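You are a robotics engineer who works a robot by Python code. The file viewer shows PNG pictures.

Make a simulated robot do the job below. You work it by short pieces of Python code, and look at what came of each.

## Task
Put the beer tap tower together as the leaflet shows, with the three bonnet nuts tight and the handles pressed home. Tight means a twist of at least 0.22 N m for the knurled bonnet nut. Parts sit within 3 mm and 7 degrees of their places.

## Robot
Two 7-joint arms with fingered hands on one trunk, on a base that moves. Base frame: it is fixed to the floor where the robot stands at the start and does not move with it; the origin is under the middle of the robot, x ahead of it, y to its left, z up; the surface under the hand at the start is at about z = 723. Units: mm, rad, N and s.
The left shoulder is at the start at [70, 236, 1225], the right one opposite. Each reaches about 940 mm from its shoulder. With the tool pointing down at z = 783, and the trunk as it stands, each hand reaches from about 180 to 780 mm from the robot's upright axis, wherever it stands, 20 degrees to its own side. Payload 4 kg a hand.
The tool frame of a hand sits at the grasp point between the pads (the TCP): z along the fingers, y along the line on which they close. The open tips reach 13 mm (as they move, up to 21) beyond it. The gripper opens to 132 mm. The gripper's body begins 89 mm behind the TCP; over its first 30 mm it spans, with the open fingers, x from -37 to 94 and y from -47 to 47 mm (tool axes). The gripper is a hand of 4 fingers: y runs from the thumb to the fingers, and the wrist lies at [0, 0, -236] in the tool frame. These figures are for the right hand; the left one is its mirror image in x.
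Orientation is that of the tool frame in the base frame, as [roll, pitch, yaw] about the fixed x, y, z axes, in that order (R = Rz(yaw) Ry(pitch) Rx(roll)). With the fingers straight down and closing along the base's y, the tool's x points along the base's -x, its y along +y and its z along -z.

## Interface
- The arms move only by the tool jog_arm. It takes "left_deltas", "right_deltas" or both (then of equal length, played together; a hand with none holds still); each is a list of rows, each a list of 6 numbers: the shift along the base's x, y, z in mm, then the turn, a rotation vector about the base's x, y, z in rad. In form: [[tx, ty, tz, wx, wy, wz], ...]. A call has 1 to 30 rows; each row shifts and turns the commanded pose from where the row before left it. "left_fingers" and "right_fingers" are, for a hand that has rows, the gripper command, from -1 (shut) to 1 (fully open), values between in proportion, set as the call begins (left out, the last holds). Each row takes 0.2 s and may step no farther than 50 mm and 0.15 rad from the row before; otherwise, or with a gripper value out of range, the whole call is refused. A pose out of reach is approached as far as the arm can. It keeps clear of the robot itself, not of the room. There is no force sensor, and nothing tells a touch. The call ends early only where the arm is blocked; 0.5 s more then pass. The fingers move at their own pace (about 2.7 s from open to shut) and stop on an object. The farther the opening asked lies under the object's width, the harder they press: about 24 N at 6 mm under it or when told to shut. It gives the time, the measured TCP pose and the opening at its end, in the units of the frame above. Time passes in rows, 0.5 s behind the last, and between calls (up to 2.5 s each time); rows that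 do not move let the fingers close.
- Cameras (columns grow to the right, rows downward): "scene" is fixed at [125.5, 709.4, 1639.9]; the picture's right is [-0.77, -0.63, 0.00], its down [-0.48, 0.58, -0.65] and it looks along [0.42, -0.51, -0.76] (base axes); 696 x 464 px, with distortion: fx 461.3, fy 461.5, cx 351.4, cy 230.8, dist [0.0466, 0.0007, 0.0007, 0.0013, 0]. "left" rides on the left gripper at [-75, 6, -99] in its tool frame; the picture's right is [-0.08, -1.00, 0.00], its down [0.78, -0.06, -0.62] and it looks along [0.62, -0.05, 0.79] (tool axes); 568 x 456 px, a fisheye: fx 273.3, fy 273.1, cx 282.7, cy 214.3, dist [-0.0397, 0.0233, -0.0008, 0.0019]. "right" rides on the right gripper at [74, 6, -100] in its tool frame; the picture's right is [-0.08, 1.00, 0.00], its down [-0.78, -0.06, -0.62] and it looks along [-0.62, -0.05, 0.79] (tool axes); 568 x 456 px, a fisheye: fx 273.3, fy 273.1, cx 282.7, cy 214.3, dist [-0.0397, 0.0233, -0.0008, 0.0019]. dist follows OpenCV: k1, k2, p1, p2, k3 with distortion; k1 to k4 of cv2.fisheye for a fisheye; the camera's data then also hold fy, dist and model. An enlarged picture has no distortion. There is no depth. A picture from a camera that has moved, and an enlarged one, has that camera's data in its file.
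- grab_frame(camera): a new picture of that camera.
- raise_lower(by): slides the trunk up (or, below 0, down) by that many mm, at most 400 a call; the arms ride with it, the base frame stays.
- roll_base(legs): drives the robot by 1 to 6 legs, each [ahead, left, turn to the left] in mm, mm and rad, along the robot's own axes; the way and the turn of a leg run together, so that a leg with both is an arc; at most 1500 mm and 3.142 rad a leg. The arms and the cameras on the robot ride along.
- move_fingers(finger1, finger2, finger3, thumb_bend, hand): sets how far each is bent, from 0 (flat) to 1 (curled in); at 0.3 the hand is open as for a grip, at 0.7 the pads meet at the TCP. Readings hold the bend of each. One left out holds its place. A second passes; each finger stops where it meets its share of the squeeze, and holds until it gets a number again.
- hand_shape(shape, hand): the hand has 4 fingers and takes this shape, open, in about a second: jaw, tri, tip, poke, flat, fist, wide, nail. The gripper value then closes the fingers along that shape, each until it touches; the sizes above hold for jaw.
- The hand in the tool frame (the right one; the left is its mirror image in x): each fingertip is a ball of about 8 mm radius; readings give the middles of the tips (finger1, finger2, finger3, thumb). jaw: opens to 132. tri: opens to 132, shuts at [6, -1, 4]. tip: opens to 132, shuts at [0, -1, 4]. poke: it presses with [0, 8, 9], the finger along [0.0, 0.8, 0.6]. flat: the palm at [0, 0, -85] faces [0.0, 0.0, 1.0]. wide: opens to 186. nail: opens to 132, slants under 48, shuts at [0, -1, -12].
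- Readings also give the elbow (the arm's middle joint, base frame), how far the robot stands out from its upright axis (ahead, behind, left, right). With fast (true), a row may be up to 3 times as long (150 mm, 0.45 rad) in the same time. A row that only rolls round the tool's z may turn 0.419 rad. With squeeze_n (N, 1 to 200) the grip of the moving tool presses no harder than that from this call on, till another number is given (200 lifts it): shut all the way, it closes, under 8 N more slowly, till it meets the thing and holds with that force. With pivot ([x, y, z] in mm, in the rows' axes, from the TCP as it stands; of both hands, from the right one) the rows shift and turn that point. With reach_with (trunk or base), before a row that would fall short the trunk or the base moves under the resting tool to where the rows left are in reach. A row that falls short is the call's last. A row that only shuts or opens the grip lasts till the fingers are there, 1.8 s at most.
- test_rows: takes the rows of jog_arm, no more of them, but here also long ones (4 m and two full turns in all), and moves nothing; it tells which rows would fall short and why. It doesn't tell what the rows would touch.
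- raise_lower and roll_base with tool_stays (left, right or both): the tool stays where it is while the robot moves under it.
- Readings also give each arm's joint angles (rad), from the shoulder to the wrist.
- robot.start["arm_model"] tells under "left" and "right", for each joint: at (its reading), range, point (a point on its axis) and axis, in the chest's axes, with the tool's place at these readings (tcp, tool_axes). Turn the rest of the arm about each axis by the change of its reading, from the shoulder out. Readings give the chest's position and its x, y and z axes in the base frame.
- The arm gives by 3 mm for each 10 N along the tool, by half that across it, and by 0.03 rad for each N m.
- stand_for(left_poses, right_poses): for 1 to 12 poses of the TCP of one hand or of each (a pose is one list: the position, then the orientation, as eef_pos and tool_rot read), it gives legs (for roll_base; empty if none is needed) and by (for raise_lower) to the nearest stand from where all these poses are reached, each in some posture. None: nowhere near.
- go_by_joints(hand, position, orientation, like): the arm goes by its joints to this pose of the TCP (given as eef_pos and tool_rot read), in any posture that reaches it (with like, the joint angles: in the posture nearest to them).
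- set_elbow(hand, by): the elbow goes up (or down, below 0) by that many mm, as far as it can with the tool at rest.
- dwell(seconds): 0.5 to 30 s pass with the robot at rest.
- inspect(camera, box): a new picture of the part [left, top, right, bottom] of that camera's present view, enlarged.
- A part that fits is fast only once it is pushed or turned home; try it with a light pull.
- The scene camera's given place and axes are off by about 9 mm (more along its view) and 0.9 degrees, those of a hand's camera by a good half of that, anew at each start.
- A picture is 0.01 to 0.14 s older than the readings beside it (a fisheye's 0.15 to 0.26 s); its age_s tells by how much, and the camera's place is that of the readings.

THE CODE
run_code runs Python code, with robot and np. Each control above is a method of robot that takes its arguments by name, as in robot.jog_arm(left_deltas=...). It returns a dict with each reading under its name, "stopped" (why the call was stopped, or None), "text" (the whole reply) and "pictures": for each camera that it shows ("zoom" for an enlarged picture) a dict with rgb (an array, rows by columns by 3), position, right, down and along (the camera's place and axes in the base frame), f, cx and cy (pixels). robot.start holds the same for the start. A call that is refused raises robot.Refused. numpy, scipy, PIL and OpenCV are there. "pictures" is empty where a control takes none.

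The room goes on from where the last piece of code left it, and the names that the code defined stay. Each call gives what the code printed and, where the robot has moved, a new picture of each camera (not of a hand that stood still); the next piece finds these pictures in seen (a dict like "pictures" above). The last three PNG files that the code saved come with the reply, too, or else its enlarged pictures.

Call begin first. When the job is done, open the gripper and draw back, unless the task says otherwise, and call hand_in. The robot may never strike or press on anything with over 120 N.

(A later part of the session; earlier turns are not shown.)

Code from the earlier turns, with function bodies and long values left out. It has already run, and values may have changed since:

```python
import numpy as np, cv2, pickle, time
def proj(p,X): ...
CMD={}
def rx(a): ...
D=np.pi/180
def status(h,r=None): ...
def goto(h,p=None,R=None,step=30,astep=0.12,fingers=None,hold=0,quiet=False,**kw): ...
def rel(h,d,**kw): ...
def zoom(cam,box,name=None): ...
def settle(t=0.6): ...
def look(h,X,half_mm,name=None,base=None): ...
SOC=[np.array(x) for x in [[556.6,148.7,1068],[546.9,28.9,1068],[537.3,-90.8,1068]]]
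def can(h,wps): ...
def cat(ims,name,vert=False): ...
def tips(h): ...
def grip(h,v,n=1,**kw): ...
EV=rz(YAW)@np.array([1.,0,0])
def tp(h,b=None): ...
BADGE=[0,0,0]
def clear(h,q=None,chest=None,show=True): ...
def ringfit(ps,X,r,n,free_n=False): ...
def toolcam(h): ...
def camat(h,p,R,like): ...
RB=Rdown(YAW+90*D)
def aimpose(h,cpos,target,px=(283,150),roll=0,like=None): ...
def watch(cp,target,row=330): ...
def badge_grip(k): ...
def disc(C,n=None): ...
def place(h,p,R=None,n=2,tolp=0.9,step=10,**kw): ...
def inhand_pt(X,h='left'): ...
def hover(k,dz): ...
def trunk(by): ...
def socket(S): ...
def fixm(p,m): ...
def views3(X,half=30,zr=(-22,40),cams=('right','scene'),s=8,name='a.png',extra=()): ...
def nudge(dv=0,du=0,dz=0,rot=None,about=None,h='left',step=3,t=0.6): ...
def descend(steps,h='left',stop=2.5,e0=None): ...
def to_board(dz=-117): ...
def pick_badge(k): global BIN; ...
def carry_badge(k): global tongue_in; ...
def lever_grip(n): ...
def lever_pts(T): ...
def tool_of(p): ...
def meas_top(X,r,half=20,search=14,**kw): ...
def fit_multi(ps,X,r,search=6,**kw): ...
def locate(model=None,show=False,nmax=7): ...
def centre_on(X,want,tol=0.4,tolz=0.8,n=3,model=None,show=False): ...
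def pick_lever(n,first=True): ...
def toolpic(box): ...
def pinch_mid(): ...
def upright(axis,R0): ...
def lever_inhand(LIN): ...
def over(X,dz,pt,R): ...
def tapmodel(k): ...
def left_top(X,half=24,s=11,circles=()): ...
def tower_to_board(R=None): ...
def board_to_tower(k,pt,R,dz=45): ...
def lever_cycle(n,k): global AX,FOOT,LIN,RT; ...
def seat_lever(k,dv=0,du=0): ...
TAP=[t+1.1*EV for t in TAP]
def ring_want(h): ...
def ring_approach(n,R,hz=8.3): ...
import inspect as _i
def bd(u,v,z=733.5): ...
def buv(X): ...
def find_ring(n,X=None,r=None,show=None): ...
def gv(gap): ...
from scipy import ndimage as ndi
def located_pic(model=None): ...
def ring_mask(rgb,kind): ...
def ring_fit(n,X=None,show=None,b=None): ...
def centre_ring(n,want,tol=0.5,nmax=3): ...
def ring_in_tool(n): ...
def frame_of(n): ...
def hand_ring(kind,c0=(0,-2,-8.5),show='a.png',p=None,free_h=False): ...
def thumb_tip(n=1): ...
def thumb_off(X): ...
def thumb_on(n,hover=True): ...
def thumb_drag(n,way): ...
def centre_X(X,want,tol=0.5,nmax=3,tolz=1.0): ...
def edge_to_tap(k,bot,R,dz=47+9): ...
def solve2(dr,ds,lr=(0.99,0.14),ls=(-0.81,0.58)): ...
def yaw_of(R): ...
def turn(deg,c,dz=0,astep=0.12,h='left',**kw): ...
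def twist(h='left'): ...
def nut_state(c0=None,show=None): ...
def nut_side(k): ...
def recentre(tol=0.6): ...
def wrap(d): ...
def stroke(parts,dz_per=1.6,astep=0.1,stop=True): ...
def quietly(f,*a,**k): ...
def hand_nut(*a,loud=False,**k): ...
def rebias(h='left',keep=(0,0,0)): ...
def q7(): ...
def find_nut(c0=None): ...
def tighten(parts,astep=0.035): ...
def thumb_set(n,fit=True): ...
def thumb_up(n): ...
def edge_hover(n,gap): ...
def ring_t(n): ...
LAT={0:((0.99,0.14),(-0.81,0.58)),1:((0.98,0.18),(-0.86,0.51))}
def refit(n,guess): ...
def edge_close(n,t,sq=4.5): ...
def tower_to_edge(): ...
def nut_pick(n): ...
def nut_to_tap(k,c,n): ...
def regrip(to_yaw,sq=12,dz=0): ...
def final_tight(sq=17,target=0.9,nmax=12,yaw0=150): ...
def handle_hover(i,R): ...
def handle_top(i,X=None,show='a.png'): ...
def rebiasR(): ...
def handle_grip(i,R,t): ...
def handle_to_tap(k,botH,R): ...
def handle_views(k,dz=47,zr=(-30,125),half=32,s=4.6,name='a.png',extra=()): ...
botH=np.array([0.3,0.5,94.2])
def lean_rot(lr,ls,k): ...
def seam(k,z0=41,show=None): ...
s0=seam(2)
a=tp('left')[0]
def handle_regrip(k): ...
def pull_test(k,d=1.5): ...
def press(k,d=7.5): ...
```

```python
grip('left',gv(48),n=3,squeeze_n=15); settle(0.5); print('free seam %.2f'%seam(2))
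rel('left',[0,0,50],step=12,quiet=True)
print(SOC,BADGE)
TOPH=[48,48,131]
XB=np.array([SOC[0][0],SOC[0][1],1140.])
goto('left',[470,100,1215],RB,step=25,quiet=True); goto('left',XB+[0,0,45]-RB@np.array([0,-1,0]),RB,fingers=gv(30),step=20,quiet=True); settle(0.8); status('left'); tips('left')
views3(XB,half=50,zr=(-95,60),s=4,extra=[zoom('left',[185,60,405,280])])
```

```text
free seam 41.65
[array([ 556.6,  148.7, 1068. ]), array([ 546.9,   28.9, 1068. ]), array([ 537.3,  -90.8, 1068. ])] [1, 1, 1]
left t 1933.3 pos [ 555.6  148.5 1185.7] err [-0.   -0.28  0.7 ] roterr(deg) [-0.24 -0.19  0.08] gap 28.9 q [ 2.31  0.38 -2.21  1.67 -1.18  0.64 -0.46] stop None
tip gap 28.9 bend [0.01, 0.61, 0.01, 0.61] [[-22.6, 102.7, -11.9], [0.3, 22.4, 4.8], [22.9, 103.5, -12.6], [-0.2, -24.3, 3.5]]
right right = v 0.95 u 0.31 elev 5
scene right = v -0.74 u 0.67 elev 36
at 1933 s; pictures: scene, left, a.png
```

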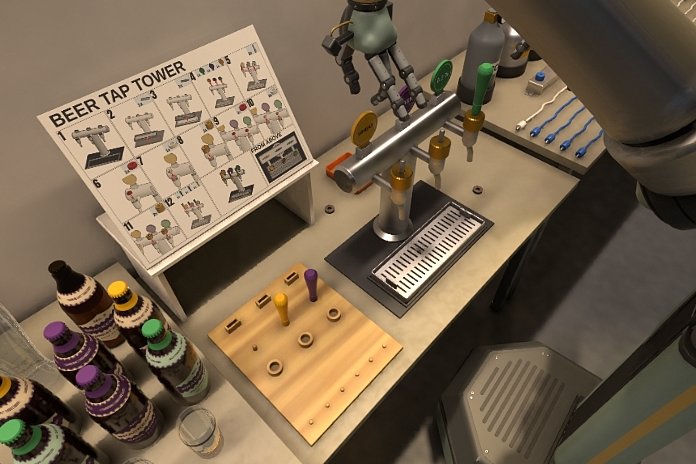

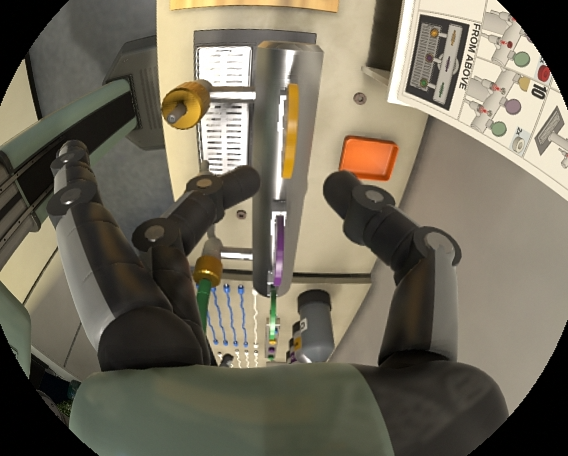

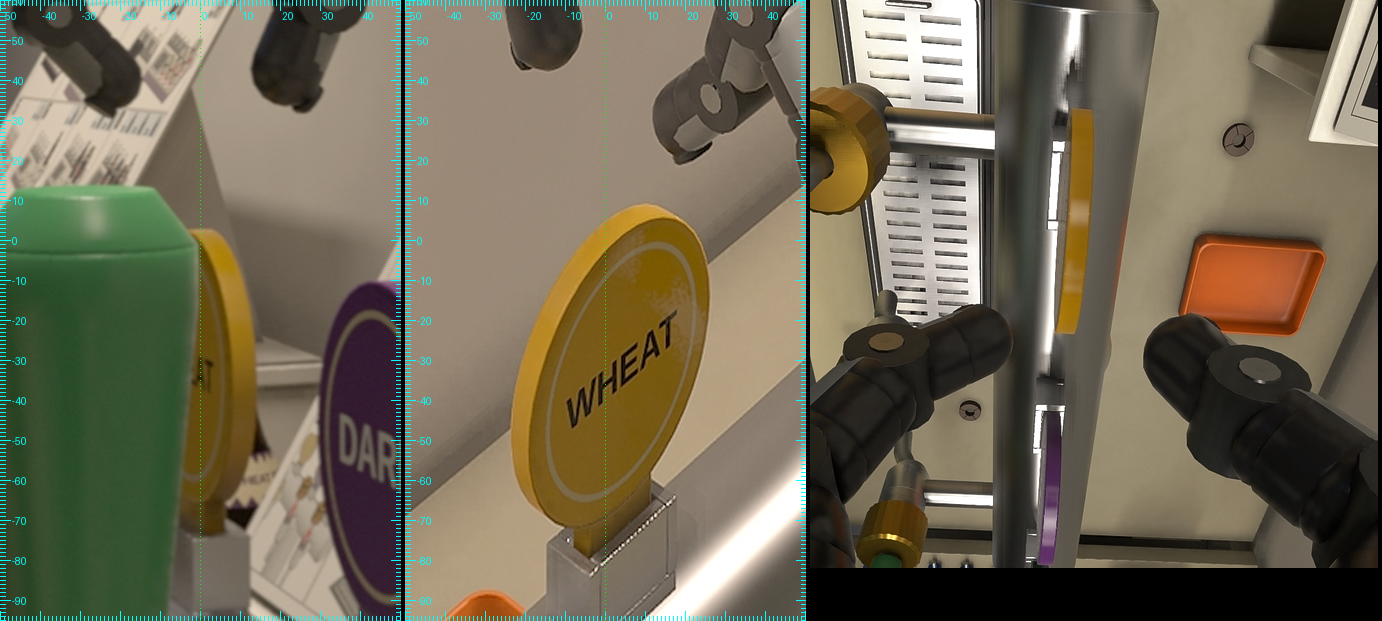

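```python
def patch(X,half=16):
    p=look('scene',X,half); return p
def zshift(p0,p1,X):
    g0,g1=[ndi.gaussian_filter(cv2.cvtColor(np.asarray(z['rgb']).astype(np.uint8),cv2.COLOR_RGB2GRAY).astype(np.float32),1.5) for z in (p0,p1)]
    H,W=g0.shape; T=g0[H//2-70:H//2+70,W//2-70:W//2+70]; r=cv2.matchTemplate(g1,T,cv2.TM_CCOEFF_NORMED); j,i_=np.unravel_index(np.argmax(r),r.shape)
    dz=proj(p0,X+[0,0,1])-proj(p0,X); d=np.array([i_-(W//2-70),j-(H//2-70)]); return d@dz/(dz@dz),d
goto('left',XB+[0,0,-14]-RB@np.array([0,-1,0]),RB,step=10,quiet=True); settle(0.6); quietly(rebias)
XT=XB+[0,0,-38]-4*EV; pa=patch(XT)
grip('left',gv(14),n=2,squeeze_n=15); grip('left',-1,n=3,squeeze_n=6); grip('left',-1,n=2,squeeze_n=20); settle(0.6); tips('left')
pb=patch(XT); print('grip',zshift(pa,pb,XT))
rel('left',[0,0,1.5],quiet=True); settle(0.6); pc=patch(XT); print('pull',zshift(pb,pc,XT))
rel('left',[0,0,-1.5],quiet=True); settle(0.6); pd=patch(XT); print('back',zshift(pb,pd,XT))
cat([pa,pc],'a.png')
```

```text
tip gap 1.8 bend [0.26, 0.71, 0.26, 0.69] [[-22.5, 79.2, 2.8], [-0.4, 6.3, 4.8], [22.6, 78.3, 3.9], [-0.6, -9.6, 2.8]]
grip (np.float64(0.5831985109421268), array([-2, -4]))
pull (np.float64(1.6128083826263648), array([ -1, -11]))
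back (np.float64(0.4343947240280898), array([-3, -3]))
at 1943 s; pictures: scene, left, a.png
```

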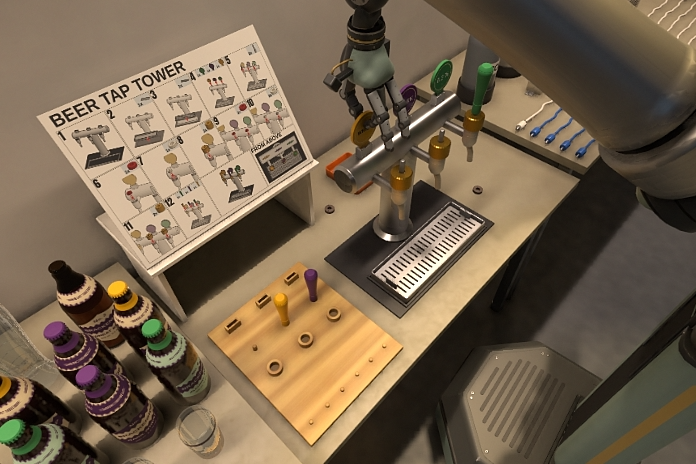

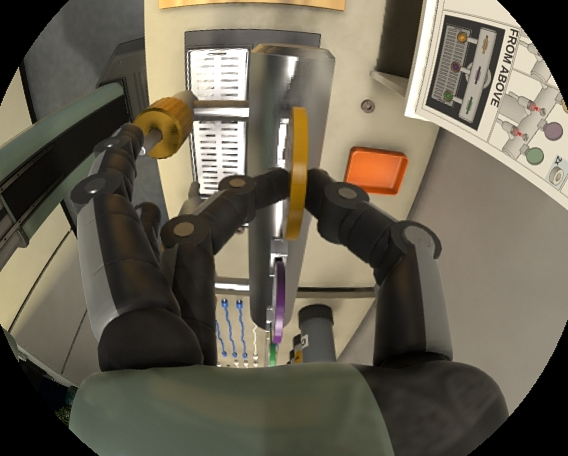

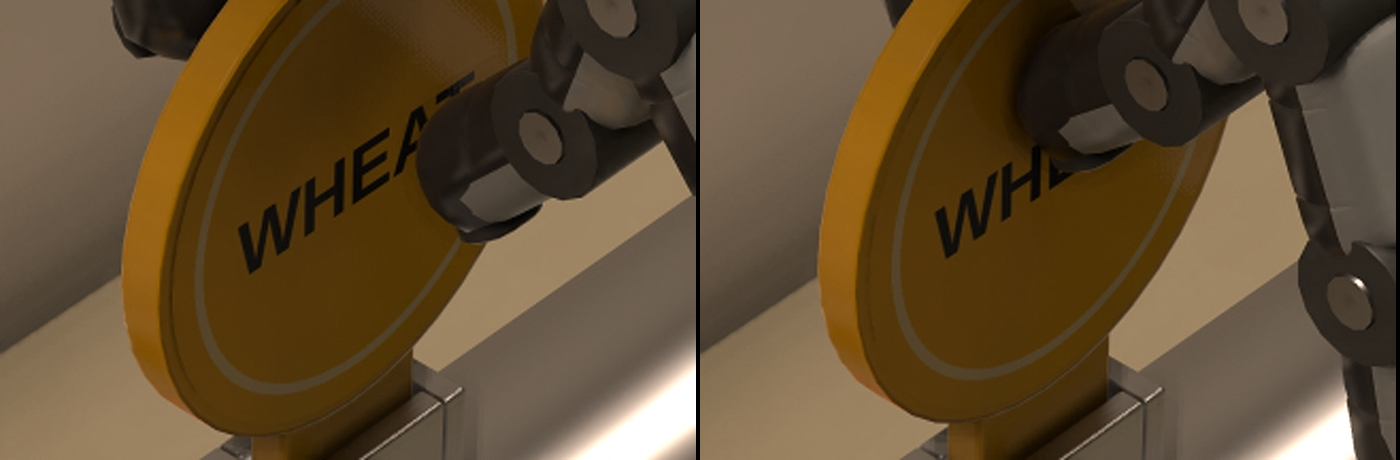

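```python
for x in (2.5,2.5,2.5):
    rel('left',[0,0,-x],step=2,quiet=True,tol=14); settle(0.6); a=tp('left')[0]; lag=(a-CMD['left'][0])[2]; print('  press lag %.1f (~%.0f N)'%(lag,lag/0.3),zshift(pa,patch(XT),XT))
settle(0.6); rel('left',[0,0,6.0],step=2.5,quiet=True,tol=14); settle(0.5)
grip('left',gv(14),n=3,squeeze_n=15); settle(0.6); print('free',zshift(pa,patch(XT),XT)); quietly(rebias)
grip('left',-1,n=3,squeeze_n=6); grip('left',-1,n=2,squeeze_n=20); settle(0.6)
pb=patch(XT); print('grip',zshift(pa,pb,XT))
rel('left',[0,0,1.3],quiet=True); settle(0.6); pc=patch(XT); print('pull',zshift(pb,pc,XT))
rel('left',[0,0,-2.5],quiet=True); settle(0.6); pd=patch(XT); print('back',zshift(pa,pd,XT))
cat([pa,pd],'a.png')
```

```text
press lag 1.5 (~5 N) (np.float64(0.28559093711405276), array([-4, -2]))
  press lag 3.7 (~12 N) (np.float64(0.5791929653707864), array([-4, -4]))
  press lag 6.5 (~22 N) (np.float64(0.28559093711405276), array([-4, -2]))
free (np.float64(0.4343947240280898), array([-3, -3]))
grip (np.float64(0.15681487805671793), array([ 5, -1]))
pull (np.float64(1.7556038511833911), array([ -3, -12]))
back (np.float64(-0.28559093711405276), array([4, 2]))
at 1957 s; pictures: scene, a.png
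```

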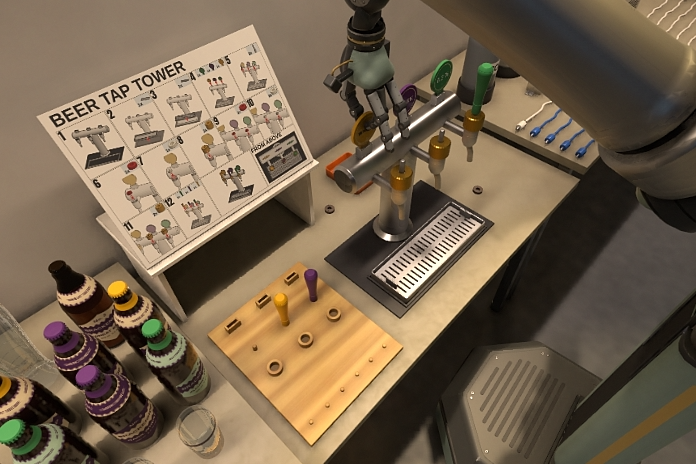

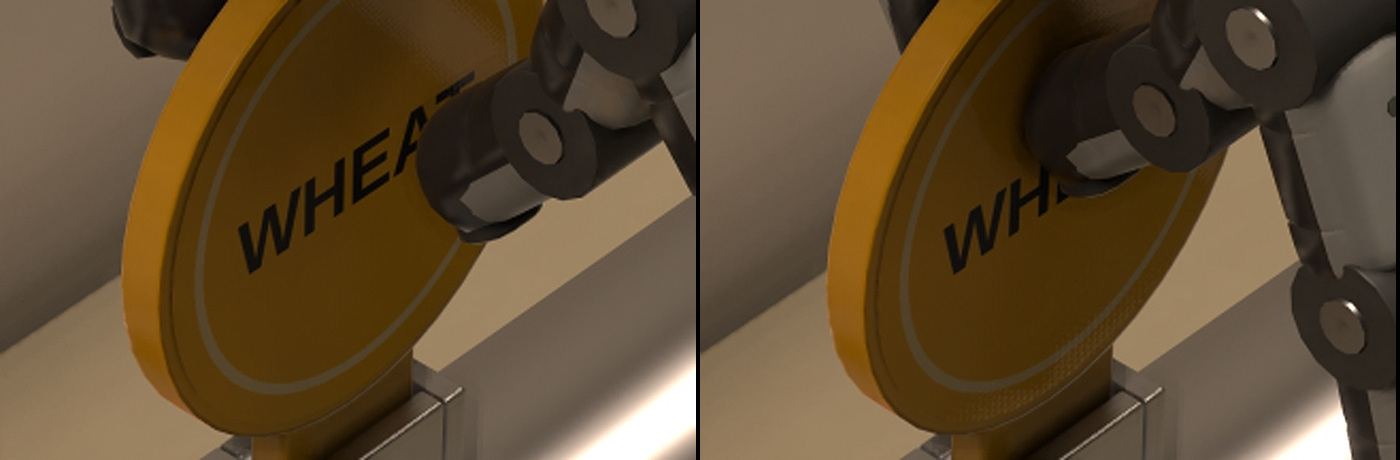

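```python
rel('left',[0,0,0.6],quiet=True)
grip('left',gv(30),n=3,squeeze_n=15); settle(0.6); print('free',zshift(pa,patch(XT),XT))
rel('left',[0,0,60],step=12,quiet=True); settle(0.5); print('after',zshift(pa,patch(XT),XT))
goto('left',[470,340,1185],RB,step=30,quiet=True); goto('left',[490,380,985],RB,step=35,fingers=gv(46),quiet=True); rebias()
t=handle_hover(2,RB); clear('left')
```

```text
free (np.float64(-1.4359657767129446), array([16, 10]))
after (np.float64(-1.4359657767129446), array([16, 10]))
rebiased [489.75 380.36 985.55]
left t 1971.9 pos [559.6 321.3 860.6] err [ 0.52 -2.33 -0.7 ] roterr(deg) [-0.19 -0.19  0.08] gap 44.9 q [ 1.58  0.72 -2.17  1.44 -0.97  0.08 -0.9 ] stop None
tip gap 44.9 bend [0.0, 0.56, 0.0, 0.57] [[-23.2, 103.1, -12.5], [-0.2, 31.4, 6.1], [23.5, 102.9, -12.1], [-0.7, -32.8, 3.9]]
  top [560.94 323.71 837.3 ] moved [0.86 0.16 0.  ] r 8.75 rms 0.058 in tool [-2.11 -1.3  23.35]
  clear left [(63, 'hand', 'bar'), (84, 'fore', 'bar'), (90, 'fore', 'badge0')] elbow [ 350.  441. 1331.]
at 1972 s; pictures: scene, left, a.png
```

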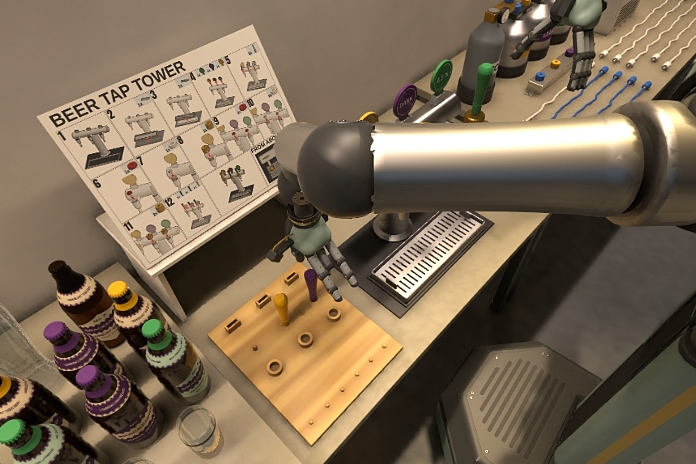

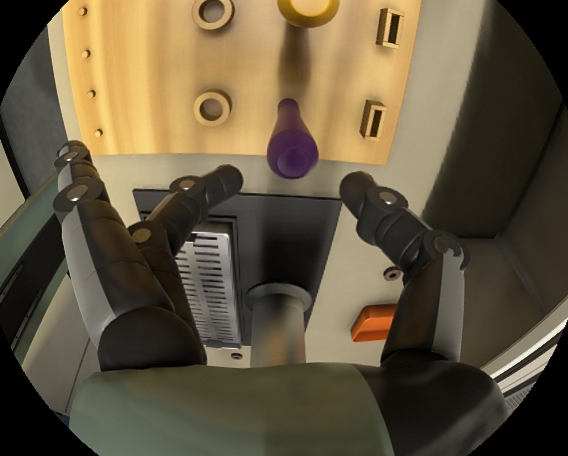

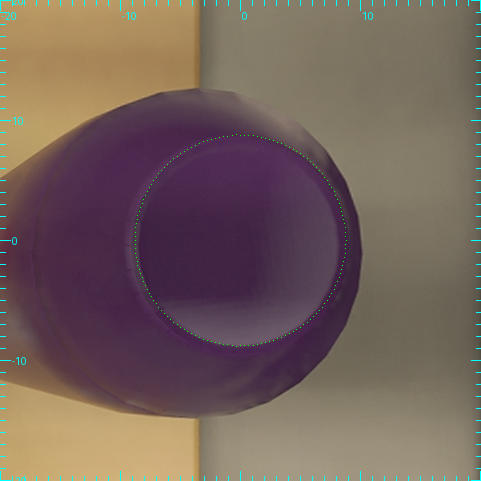

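```python
handle_grip(2,RB,t)
import shutil; shutil.copy('a.png','c.png')
handle_to_tap(1,botH,RB@rx(-1.2*D))
handle_views(1,name='b.png')
views3(TAP[1]+[0,0,47],half=20,zr=(-14,36),s=12)
```

```text
top [560.54 323.19 837.3 ] moved [ 0.47 -0.36  0.  ] r 9.03 rms 0.022 in tool [ 2.08 -0.62 -8.27]
  top [560.16 323.46 837.3 ] moved [ 0.08 -0.09  0.  ] r 9.03 rms 0.025 in tool [  0.42  -0.97 -11.25]
tip gap 24.6 bend [0.13, 0.62, 0.11, 0.62] [[-23.3, 90.0, -1.6], [-0.4, 20.2, 5.1], [23.2, 91.8, -3.0], [0.4, -22.7, 2.8]]
tip gap 24.1 bend [0.15, 0.63, 0.23, 0.62] [[-22.7, 89.2, -0.9], [-0.4, 20.2, 5.1], [23.1, 81.9, 2.0], [0.0, -21.8, 5.1]]
  lift 4 [ 0.    0.35 -0.1 ]
  lift 8 [ 0.46 -0.34 -0.22]
  lift 14 [-0.06 -0.82 -0.39]
tip gap 24.1 bend [0.15, 0.63, 0.25, 0.62] [[-22.7, 89.2, -0.9], [-0.4, 20.2, 5.1], [23.0, 78.9, 3.6], [0.0, -21.8, 5.1]]
left t 1994.6 pos [ 456.1   35.6 1192.9] err [ 1.21 -0.72  0.53] roterr(deg) [-0.19 -0.24  0.13] gap 24.1 q [ 2.31  0.27 -1.96  1.89 -1.17  0.63 -0.04] stop None
tip gap 24.1 bend [0.15, 0.63, 0.27, 0.62] [[-22.7, 89.2, -0.9], [-0.4, 20.2, 5.1], [23.0, 78.1, 4.4], [0.0, -22.4, 2.7]]
right right = v 0.98 u 0.18 elev 15
scene right = v -0.86 u 0.51 elev 37
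right right = v 0.98 u 0.18 elev 15
scene right = v -0.86 u 0.51 elev 37
at 1995 s; pictures: scene, left, c.png, b.png, a.png
```

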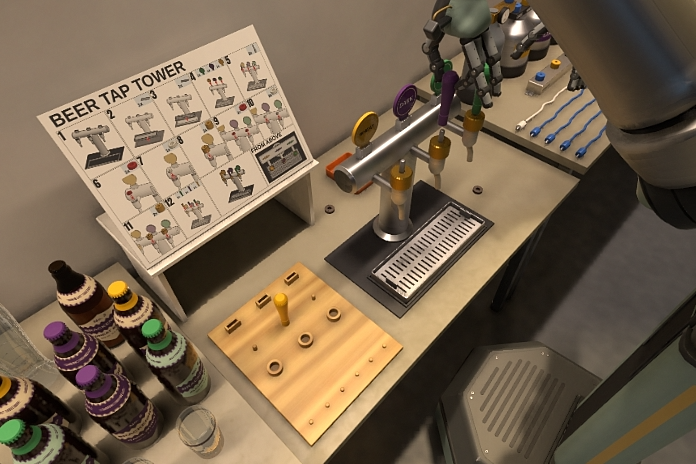

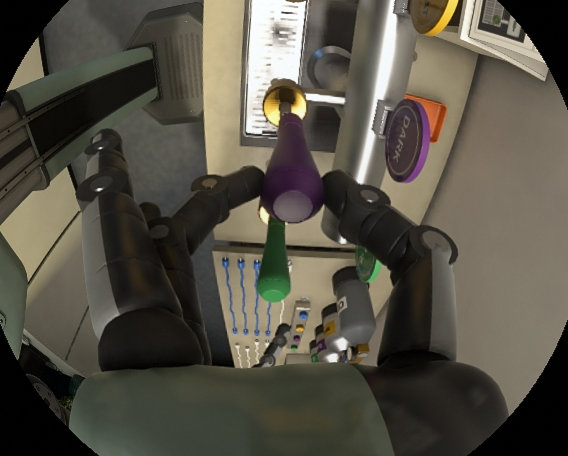

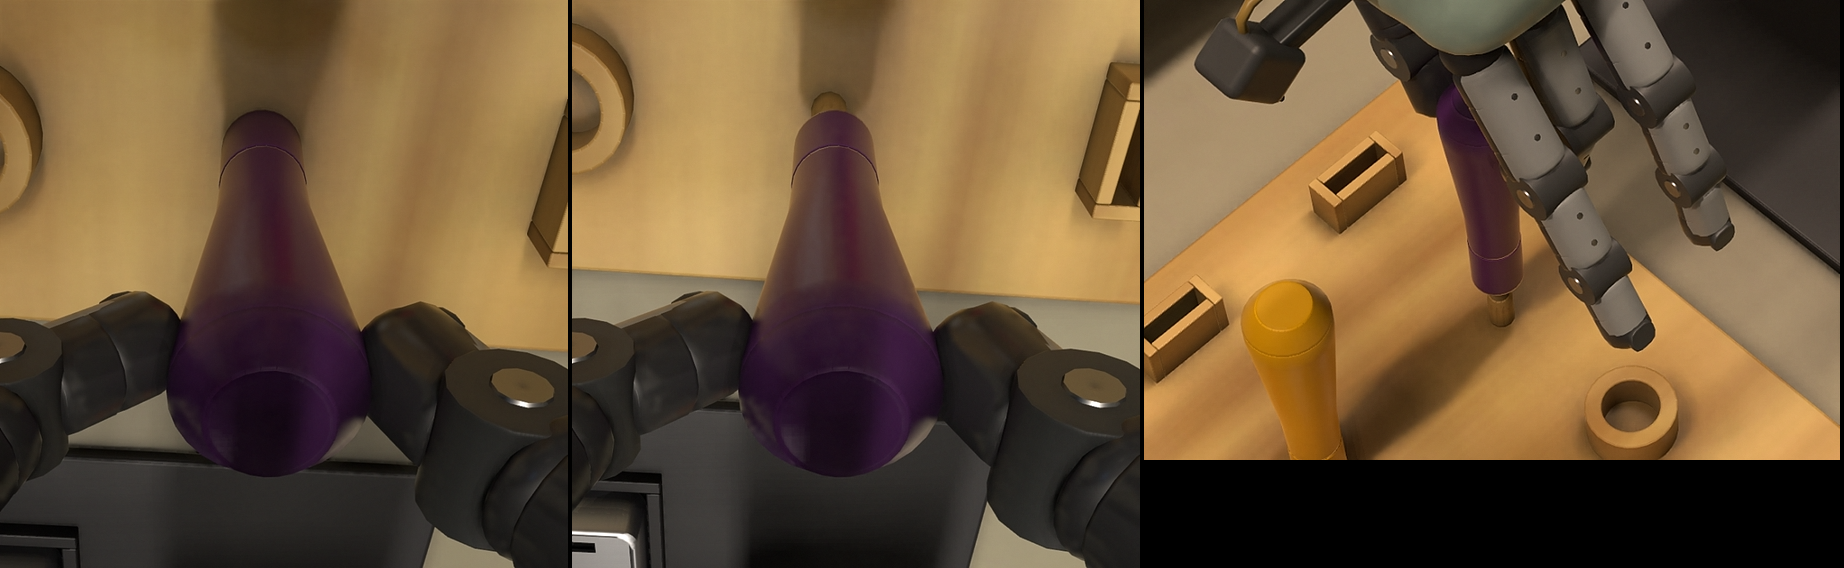

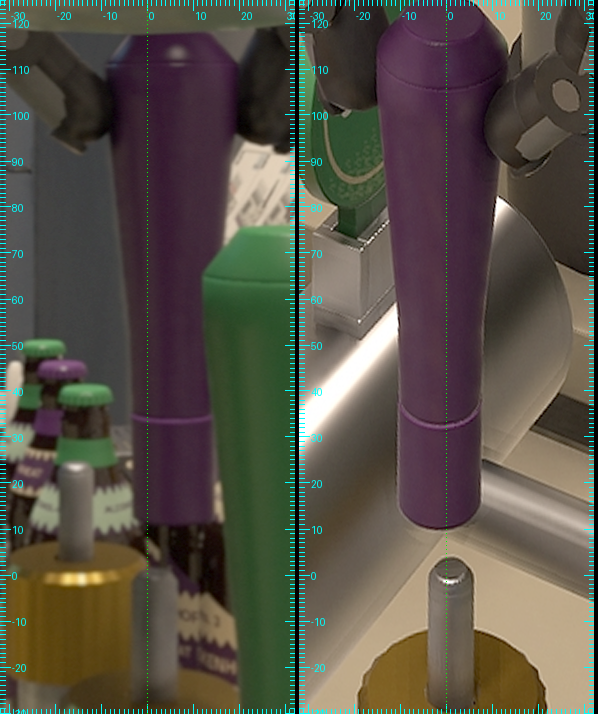

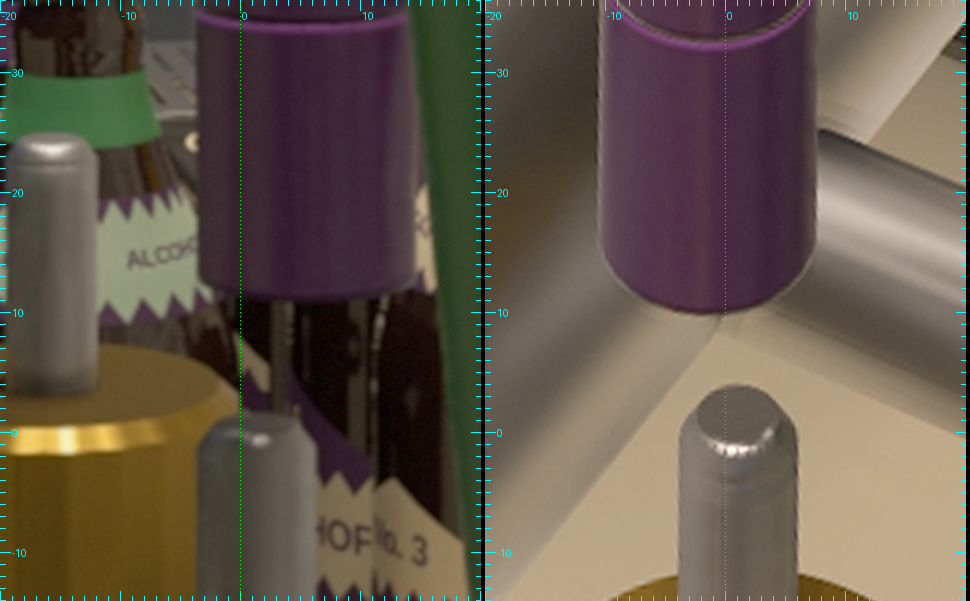

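```python
dv,du=solve2(4.1,-2.55,*LAT[1]); w=lean_rot(0.05,0.33,1)
nudge(dv,du,-9.5,rot=w*0.7,about=botH,step=4)
views3(TAP[1]+[0,0,47],half=18,zr=(-14,26),s=13)
```

```text
part is off by v 3.90 u 1.57
lean v -0.05 u 0.56 deg
left t 1996.3 pos [ 450.6   38.1 1182.7] err [-0.63 -0.73 -0.16] roterr(deg) [-0.19 -0.16  0.19] gap 24.1 q [ 2.29  0.29 -1.96  1.93 -1.16  0.61 -0.02] stop None
right right = v 0.98 u 0.18 elev 15
scene right = v -0.86 u 0.51 elev 37
at 1996 s; pictures: scene, left, a.png
```

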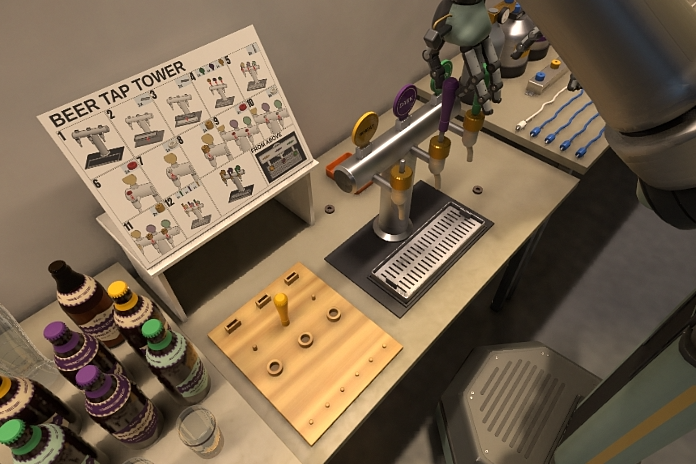

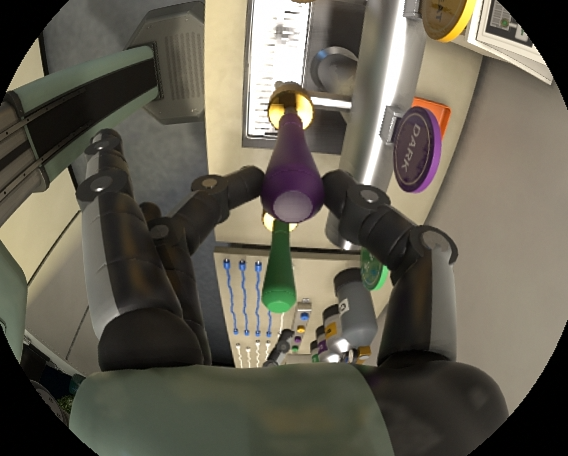

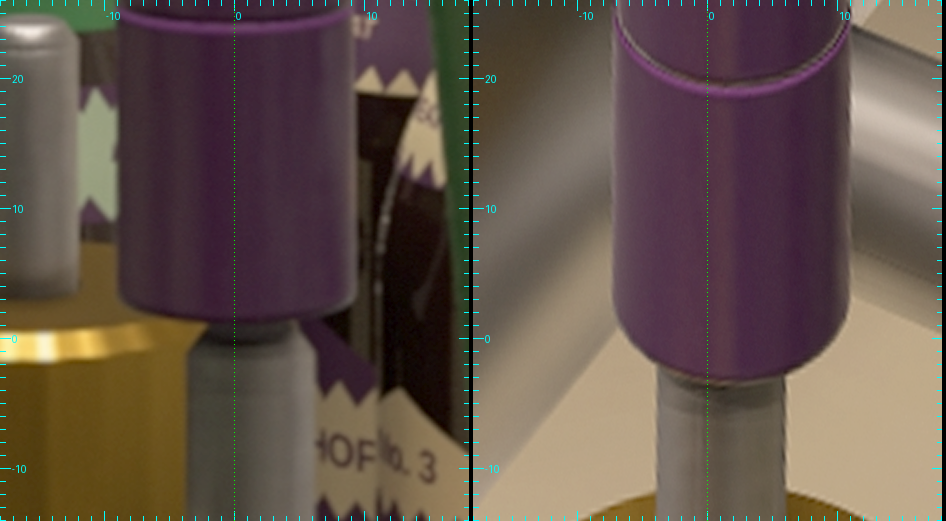

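```python
dv,du=solve2(-1.15,0.8,*LAT[1]); nudge(dv*0.9,du*0.9,-0.5)
hit=descend([3,3,4,4,4,3,2,1.5],stop=2.2,e0=0.2); print(hit,'z',tp('left')[0][2],'seam',seam(1))
views3(TAP[1]+[0,0,21],half=24,zr=(-14,44),s=10)
```

```text
part is off by v -1.12 u -0.31
left t 1997.3 pos [ 452.2   37.3 1181.5] err [-0.01 -1.17 -0.86] roterr(deg) [-0.19 -0.16  0.19] gap 24.1 q [ 2.29  0.28 -1.96  1.92 -1.16  0.61 -0.02] stop None
  z 1179.7 lag 0.1 xy err [ 0.57 -0.91] gap 24.1
  z 1176.6 lag 0.1 xy err [ 0.17 -0.11] gap 24.1
  z 1171.9 lag -0.6 xy err [ 0.08 -0.78] gap 24.1
  z 1168.3 lag -0.2 xy err [ 0.8  -1.05] gap 24.1
  z 1163.4 lag -1.2 xy err [-0.24 -0.78] gap 24.1
  z 1161.5 lag -0.1 xy err [ 0.99 -1.75] gap 24.1
  z 1159.4 lag -0.2 xy err [-0.04 -0.78] gap 24.1
  z 1157.8 lag -0.3 xy err [ 0.36 -0.97] gap 24.1
False z 1157.7840465806837 seam 41.650000000000134
right right = v 0.98 u 0.18 elev 18
scene right = v -0.86 u 0.51 elev 38
at 2007 s; pictures: scene, left, a.png
```

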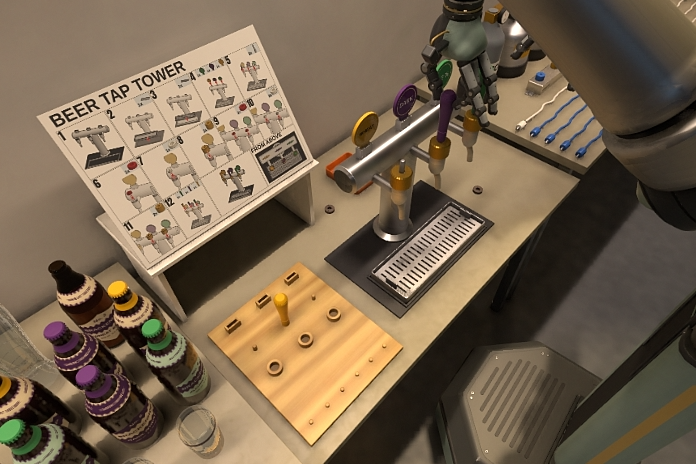

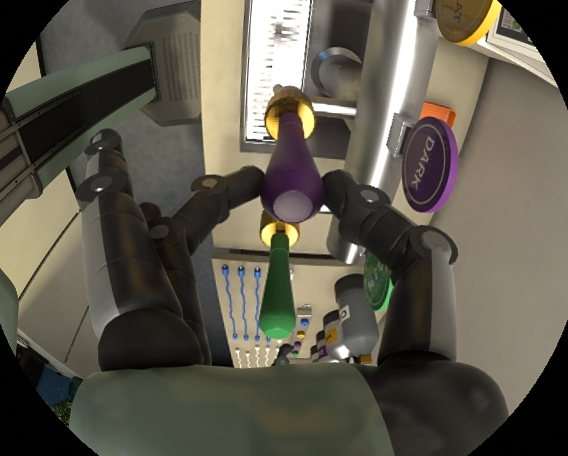

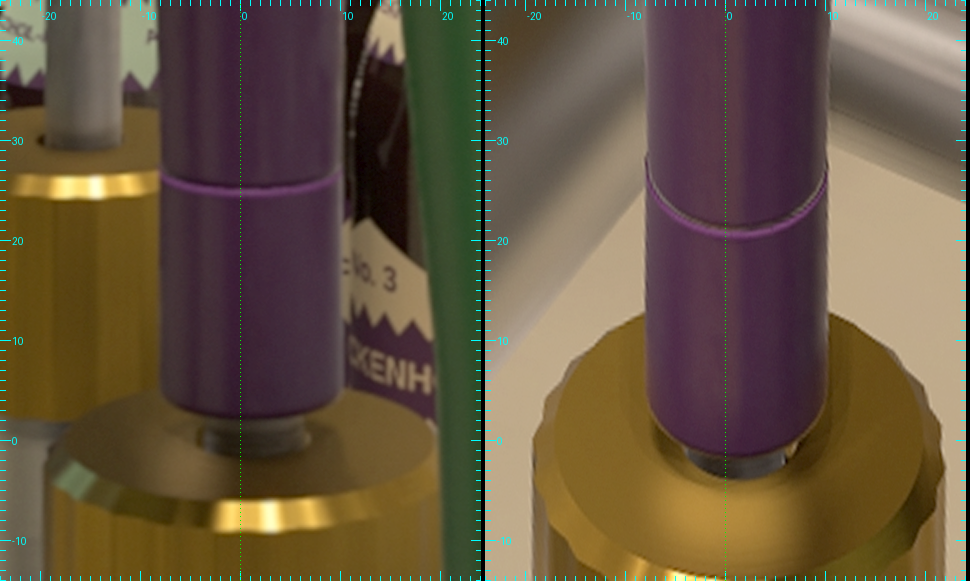

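```python
grip('left',-1,n=2,squeeze_n=24); settle(0.5)
press(1,d=8)
grip('left',gv(40),n=3,squeeze_n=15); settle(0.5); print('free seam %.2f'%seam(1))
handle_regrip(1); r=pull_test(1)
```

```text
press lag 2.4 (~8 N) seam 42.05
  press lag 6.2 (~21 N) seam 41.90
free seam 41.30
  top [ 451.38   35.35 1169.  ] moved [-1.01 -0.86  0.  ] r 8.36 rms 0.020 in tool [  2.22   1.27 -10.56]
  top [ 451.99   35.46 1169.  ] moved [-0.4  -0.76  0.  ] r 8.36 rms 0.017 in tool [  0.36  -1.01 -11.35]
  top [ 451.99   35.19 1169.  ] moved [-0.41 -1.03  0.  ] r 8.30 rms 0.020 in tool [ -0.42  -0.22 -11.68]
tip gap 24.2 bend [0.18, 0.63, 0.26, 0.63] [[-22.9, 86.4, 1.3], [0.6, 19.5, 5.4], [23.3, 77.3, 2.6], [0.0, -20.1, 3.0]]
pull of 1.5 mm (~5 N): seam 41.15 -> 41.20
at 2025 s; pictures: scene, b.png
```

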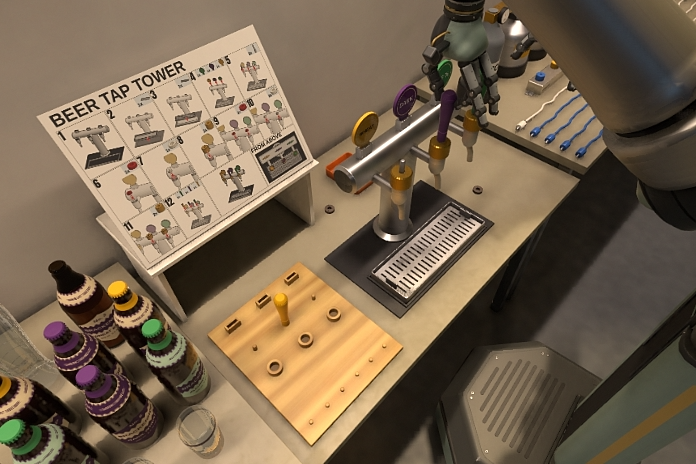

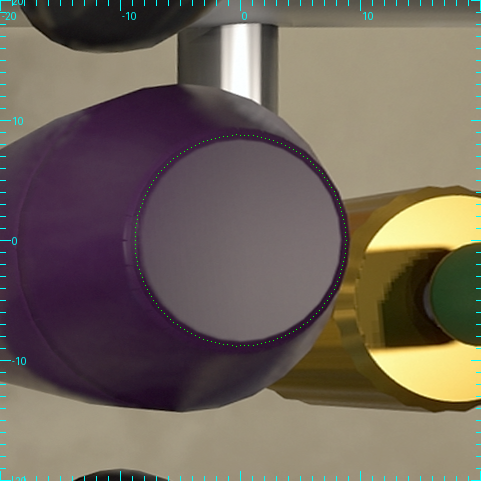

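```python
grip('left',gv(48),n=3,squeeze_n=15); settle(0.5); print('free seam %.2f'%seam(1))
rel('left',[0,0,50],step=12,quiet=True); TOPH=[48,131,131]
goto('left',[450,340,1205],RB,step=30,quiet=True); goto('left',[490,400,985],RB,step=35,fingers=gv(46),quiet=True); rebias()
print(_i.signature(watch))
status('right')
rel('right',[-32,8,0],step=15,quiet=True); settle(0.6); status('right')
t=handle_hover(1,RB); clear('left')
views3(TAP[0]+[0,0,47],half=40,zr=(-30,125),s=4,cams=('right',),name='b.png')
```

```text
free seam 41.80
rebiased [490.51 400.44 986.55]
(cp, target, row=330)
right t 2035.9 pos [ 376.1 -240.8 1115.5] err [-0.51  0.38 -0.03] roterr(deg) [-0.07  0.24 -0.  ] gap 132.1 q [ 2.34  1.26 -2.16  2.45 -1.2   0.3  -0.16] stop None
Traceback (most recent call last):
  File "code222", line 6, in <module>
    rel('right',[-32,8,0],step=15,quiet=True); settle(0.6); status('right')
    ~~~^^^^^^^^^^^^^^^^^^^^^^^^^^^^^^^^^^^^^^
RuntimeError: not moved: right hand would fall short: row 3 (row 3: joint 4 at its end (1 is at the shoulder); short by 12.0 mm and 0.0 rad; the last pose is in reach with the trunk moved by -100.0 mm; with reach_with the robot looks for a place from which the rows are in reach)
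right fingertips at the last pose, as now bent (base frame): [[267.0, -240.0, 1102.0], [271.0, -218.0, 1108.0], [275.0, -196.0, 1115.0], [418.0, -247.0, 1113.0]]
at 2036 s; pictures: scene, left, 5753_zoom.png
```

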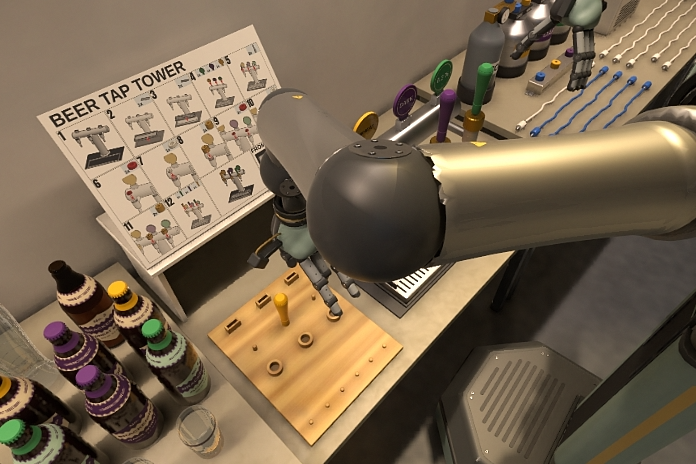

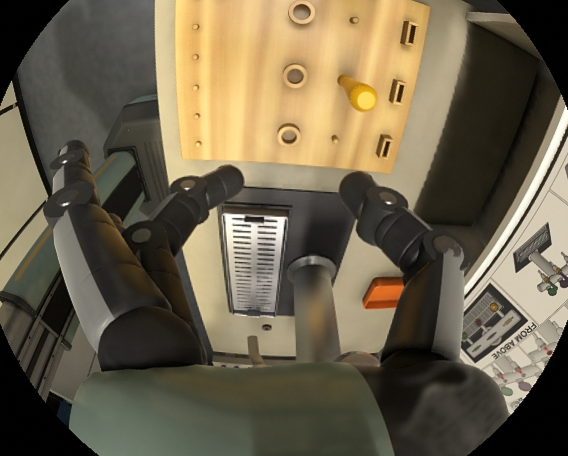

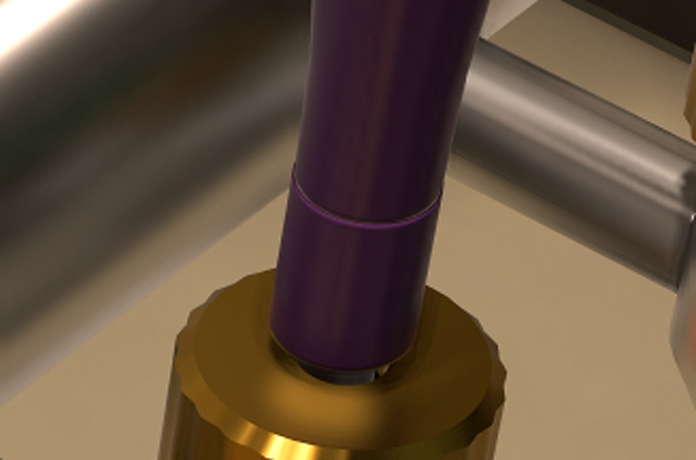

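```python
p,R=CMD['right']
for d_ in ([-30,0,-50],[-25,-20,-50],[-20,0,-30],[-15,0,0]):
    if can('right',[(p+d_,R)])==True:
        rel('right',[0,0,d_[2]],step=15,quiet=True); rel('right',[d_[0],d_[1],0],step=15,quiet=True); break
settle(0.6); status('right')
t=handle_hover(1,RB); clear('left')
views3(TAP[0]+[0,0,47],half=40,zr=(-30,125),s=4,cams=('right',),name='b.png')
```

```text
right t 2038.9 pos [ 350.5 -241.  1064.2] err [ 3.89  0.18 -1.33] roterr(deg) [-0.07  0.24 -0.  ] gap 132.1 q [ 2.21  1.32 -2.17  2.52 -1.17  0.14 -0.19] stop None
left t 2042.8 pos [566.5 409.4 862.6] err [0.6  1.08 1.3 ] roterr(deg) [-0.17  0.05  0.48] gap 44.7 q [ 1.59  0.81 -2.19  1.31 -0.98  0.16 -1.1 ] stop None
tip gap 44.7 bend [0.02, 0.56, 0.01, 0.57] [[-23.1, 102.6, -11.8], [0.2, 30.9, 4.9], [23.6, 103.0, -11.7], [-0.1, -32.0, 4.7]]
  top [567.38 407.49 837.3 ] moved [ 0.49 -0.76  0.  ] r 8.86 rms 0.058 in tool [ 2.29 -0.92 25.1 ]
  clear left [(152, 'hand', 'bar'), (165, 'fore', 'bar'), (178, 'fore', 'badge0')] elbow [ 327.  469. 1325.]
right right = v 0.98 u 0.19 elev 6
at 2043 s; pictures: scene, right, left, a.png, b.png
```

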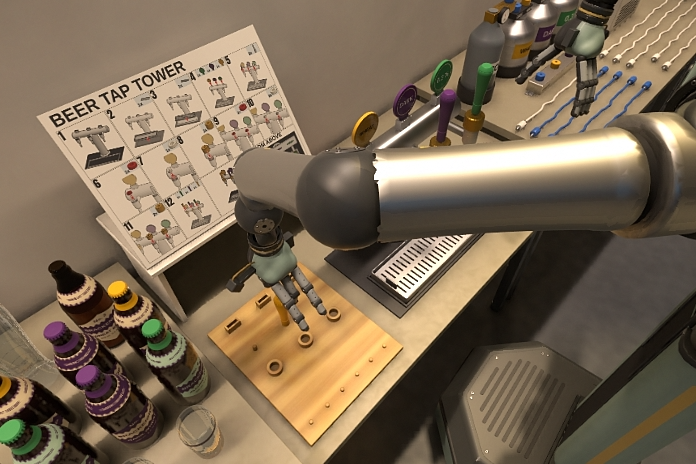

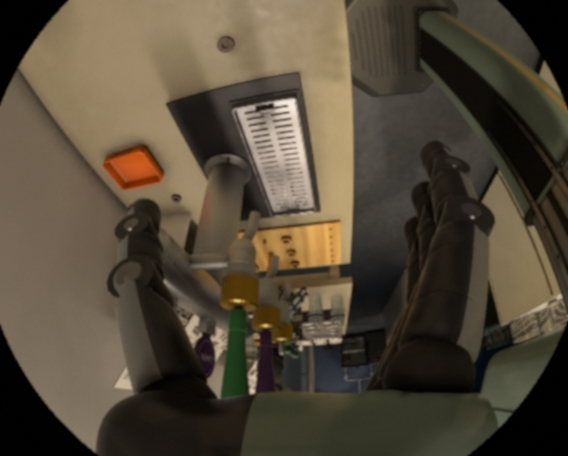

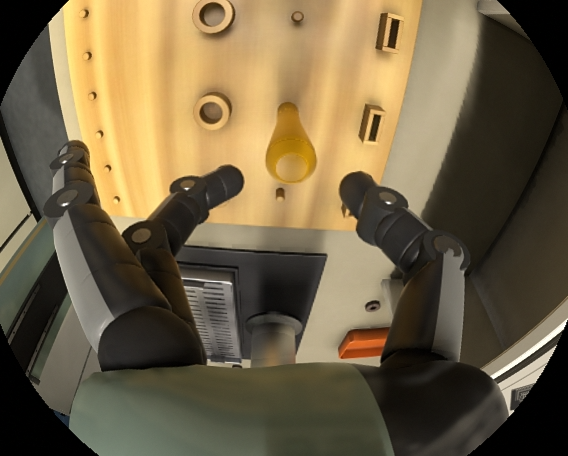

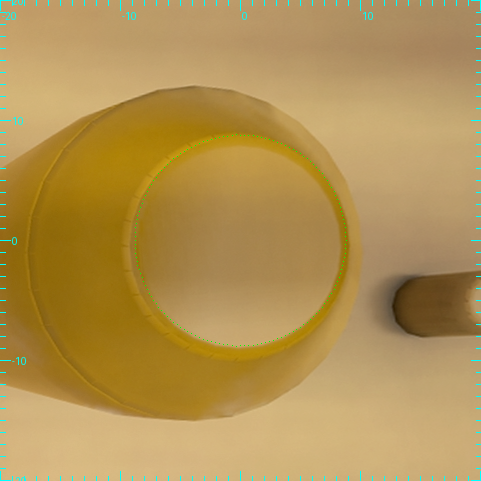

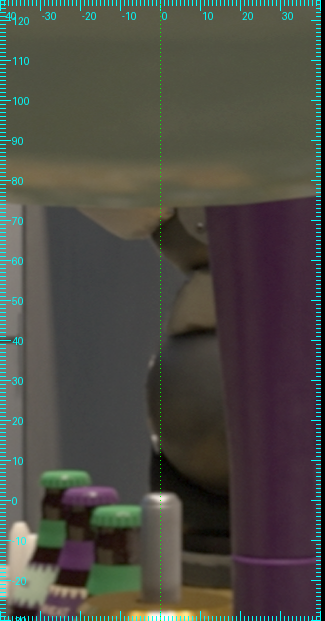

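```python
handle_grip(1,RB,t); shutil.copy('a.png','c.png')
handle_to_tap(0,botH,RB@rx(-1.2*D))
handle_views(0,name='b.png')
views3(TAP[0]+[0,0,47],half=20,zr=(-14,36),s=12)
```

```text
top [567.74 407.37 837.3 ] moved [ 0.85 -0.88  0.  ] r 8.84 rms 0.073 in tool [  0.07  -2.15 -10.23]
  top [567.13 408.79 837.3 ] moved [0.23 0.54 0.  ] r 8.86 rms 0.066 in tool [ -0.49  -0.93 -12.06]
tip gap 25.5 bend [0.14, 0.63, 0.13, 0.62] [[-23.4, 91.5, -2.9], [0.1, 19.2, 5.0], [22.6, 92.2, -4.7], [0.6, -22.3, 3.6]]
tip gap 23.6 bend [0.25, 0.63, 0.26, 0.63] [[-23.4, 79.3, 3.3], [-0.3, 18.7, 5.3], [23.3, 77.4, 3.9], [-0.5, -21.0, 2.0]]
  lift 4 [ 0.08 -0.85 -0.69]
  lift 8 [ 1.05 -0.85 -0.7 ]
  lift 14 [ 0.87  0.06 -1.96]
tip gap 23.6 bend [0.25, 0.63, 0.26, 0.63] [[-23.4, 79.3, 3.3], [0.3, 20.1, 5.1], [23.3, 77.4, 3.9], [-0.5, -21.0, 2.0]]
left t 2064.7 pos [ 464.8  157.8 1191. ] err [ 0.61  1.68 -1.37] roterr(deg) [-0.07 -0.13  0.02] gap 23.6 q [ 2.4   0.54 -2.12  2.02 -1.2   0.6  -0.26] stop None
tip gap 23.6 bend [0.26, 0.63, 0.26, 0.63] [[-23.1, 77.4, 4.7], [-0.8, 18.9, 5.0], [23.3, 77.4, 3.9], [-0.5, -21.0, 2.0]]
right right = v 0.98 u 0.19 elev 6
scene right = v -0.81 u 0.58 elev 41
right right = v 0.98 u 0.19 elev 6
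scene right = v -0.81 u 0.58 elev 41
at 2065 s; pictures: scene, left, c.png, b.png, a.png
```

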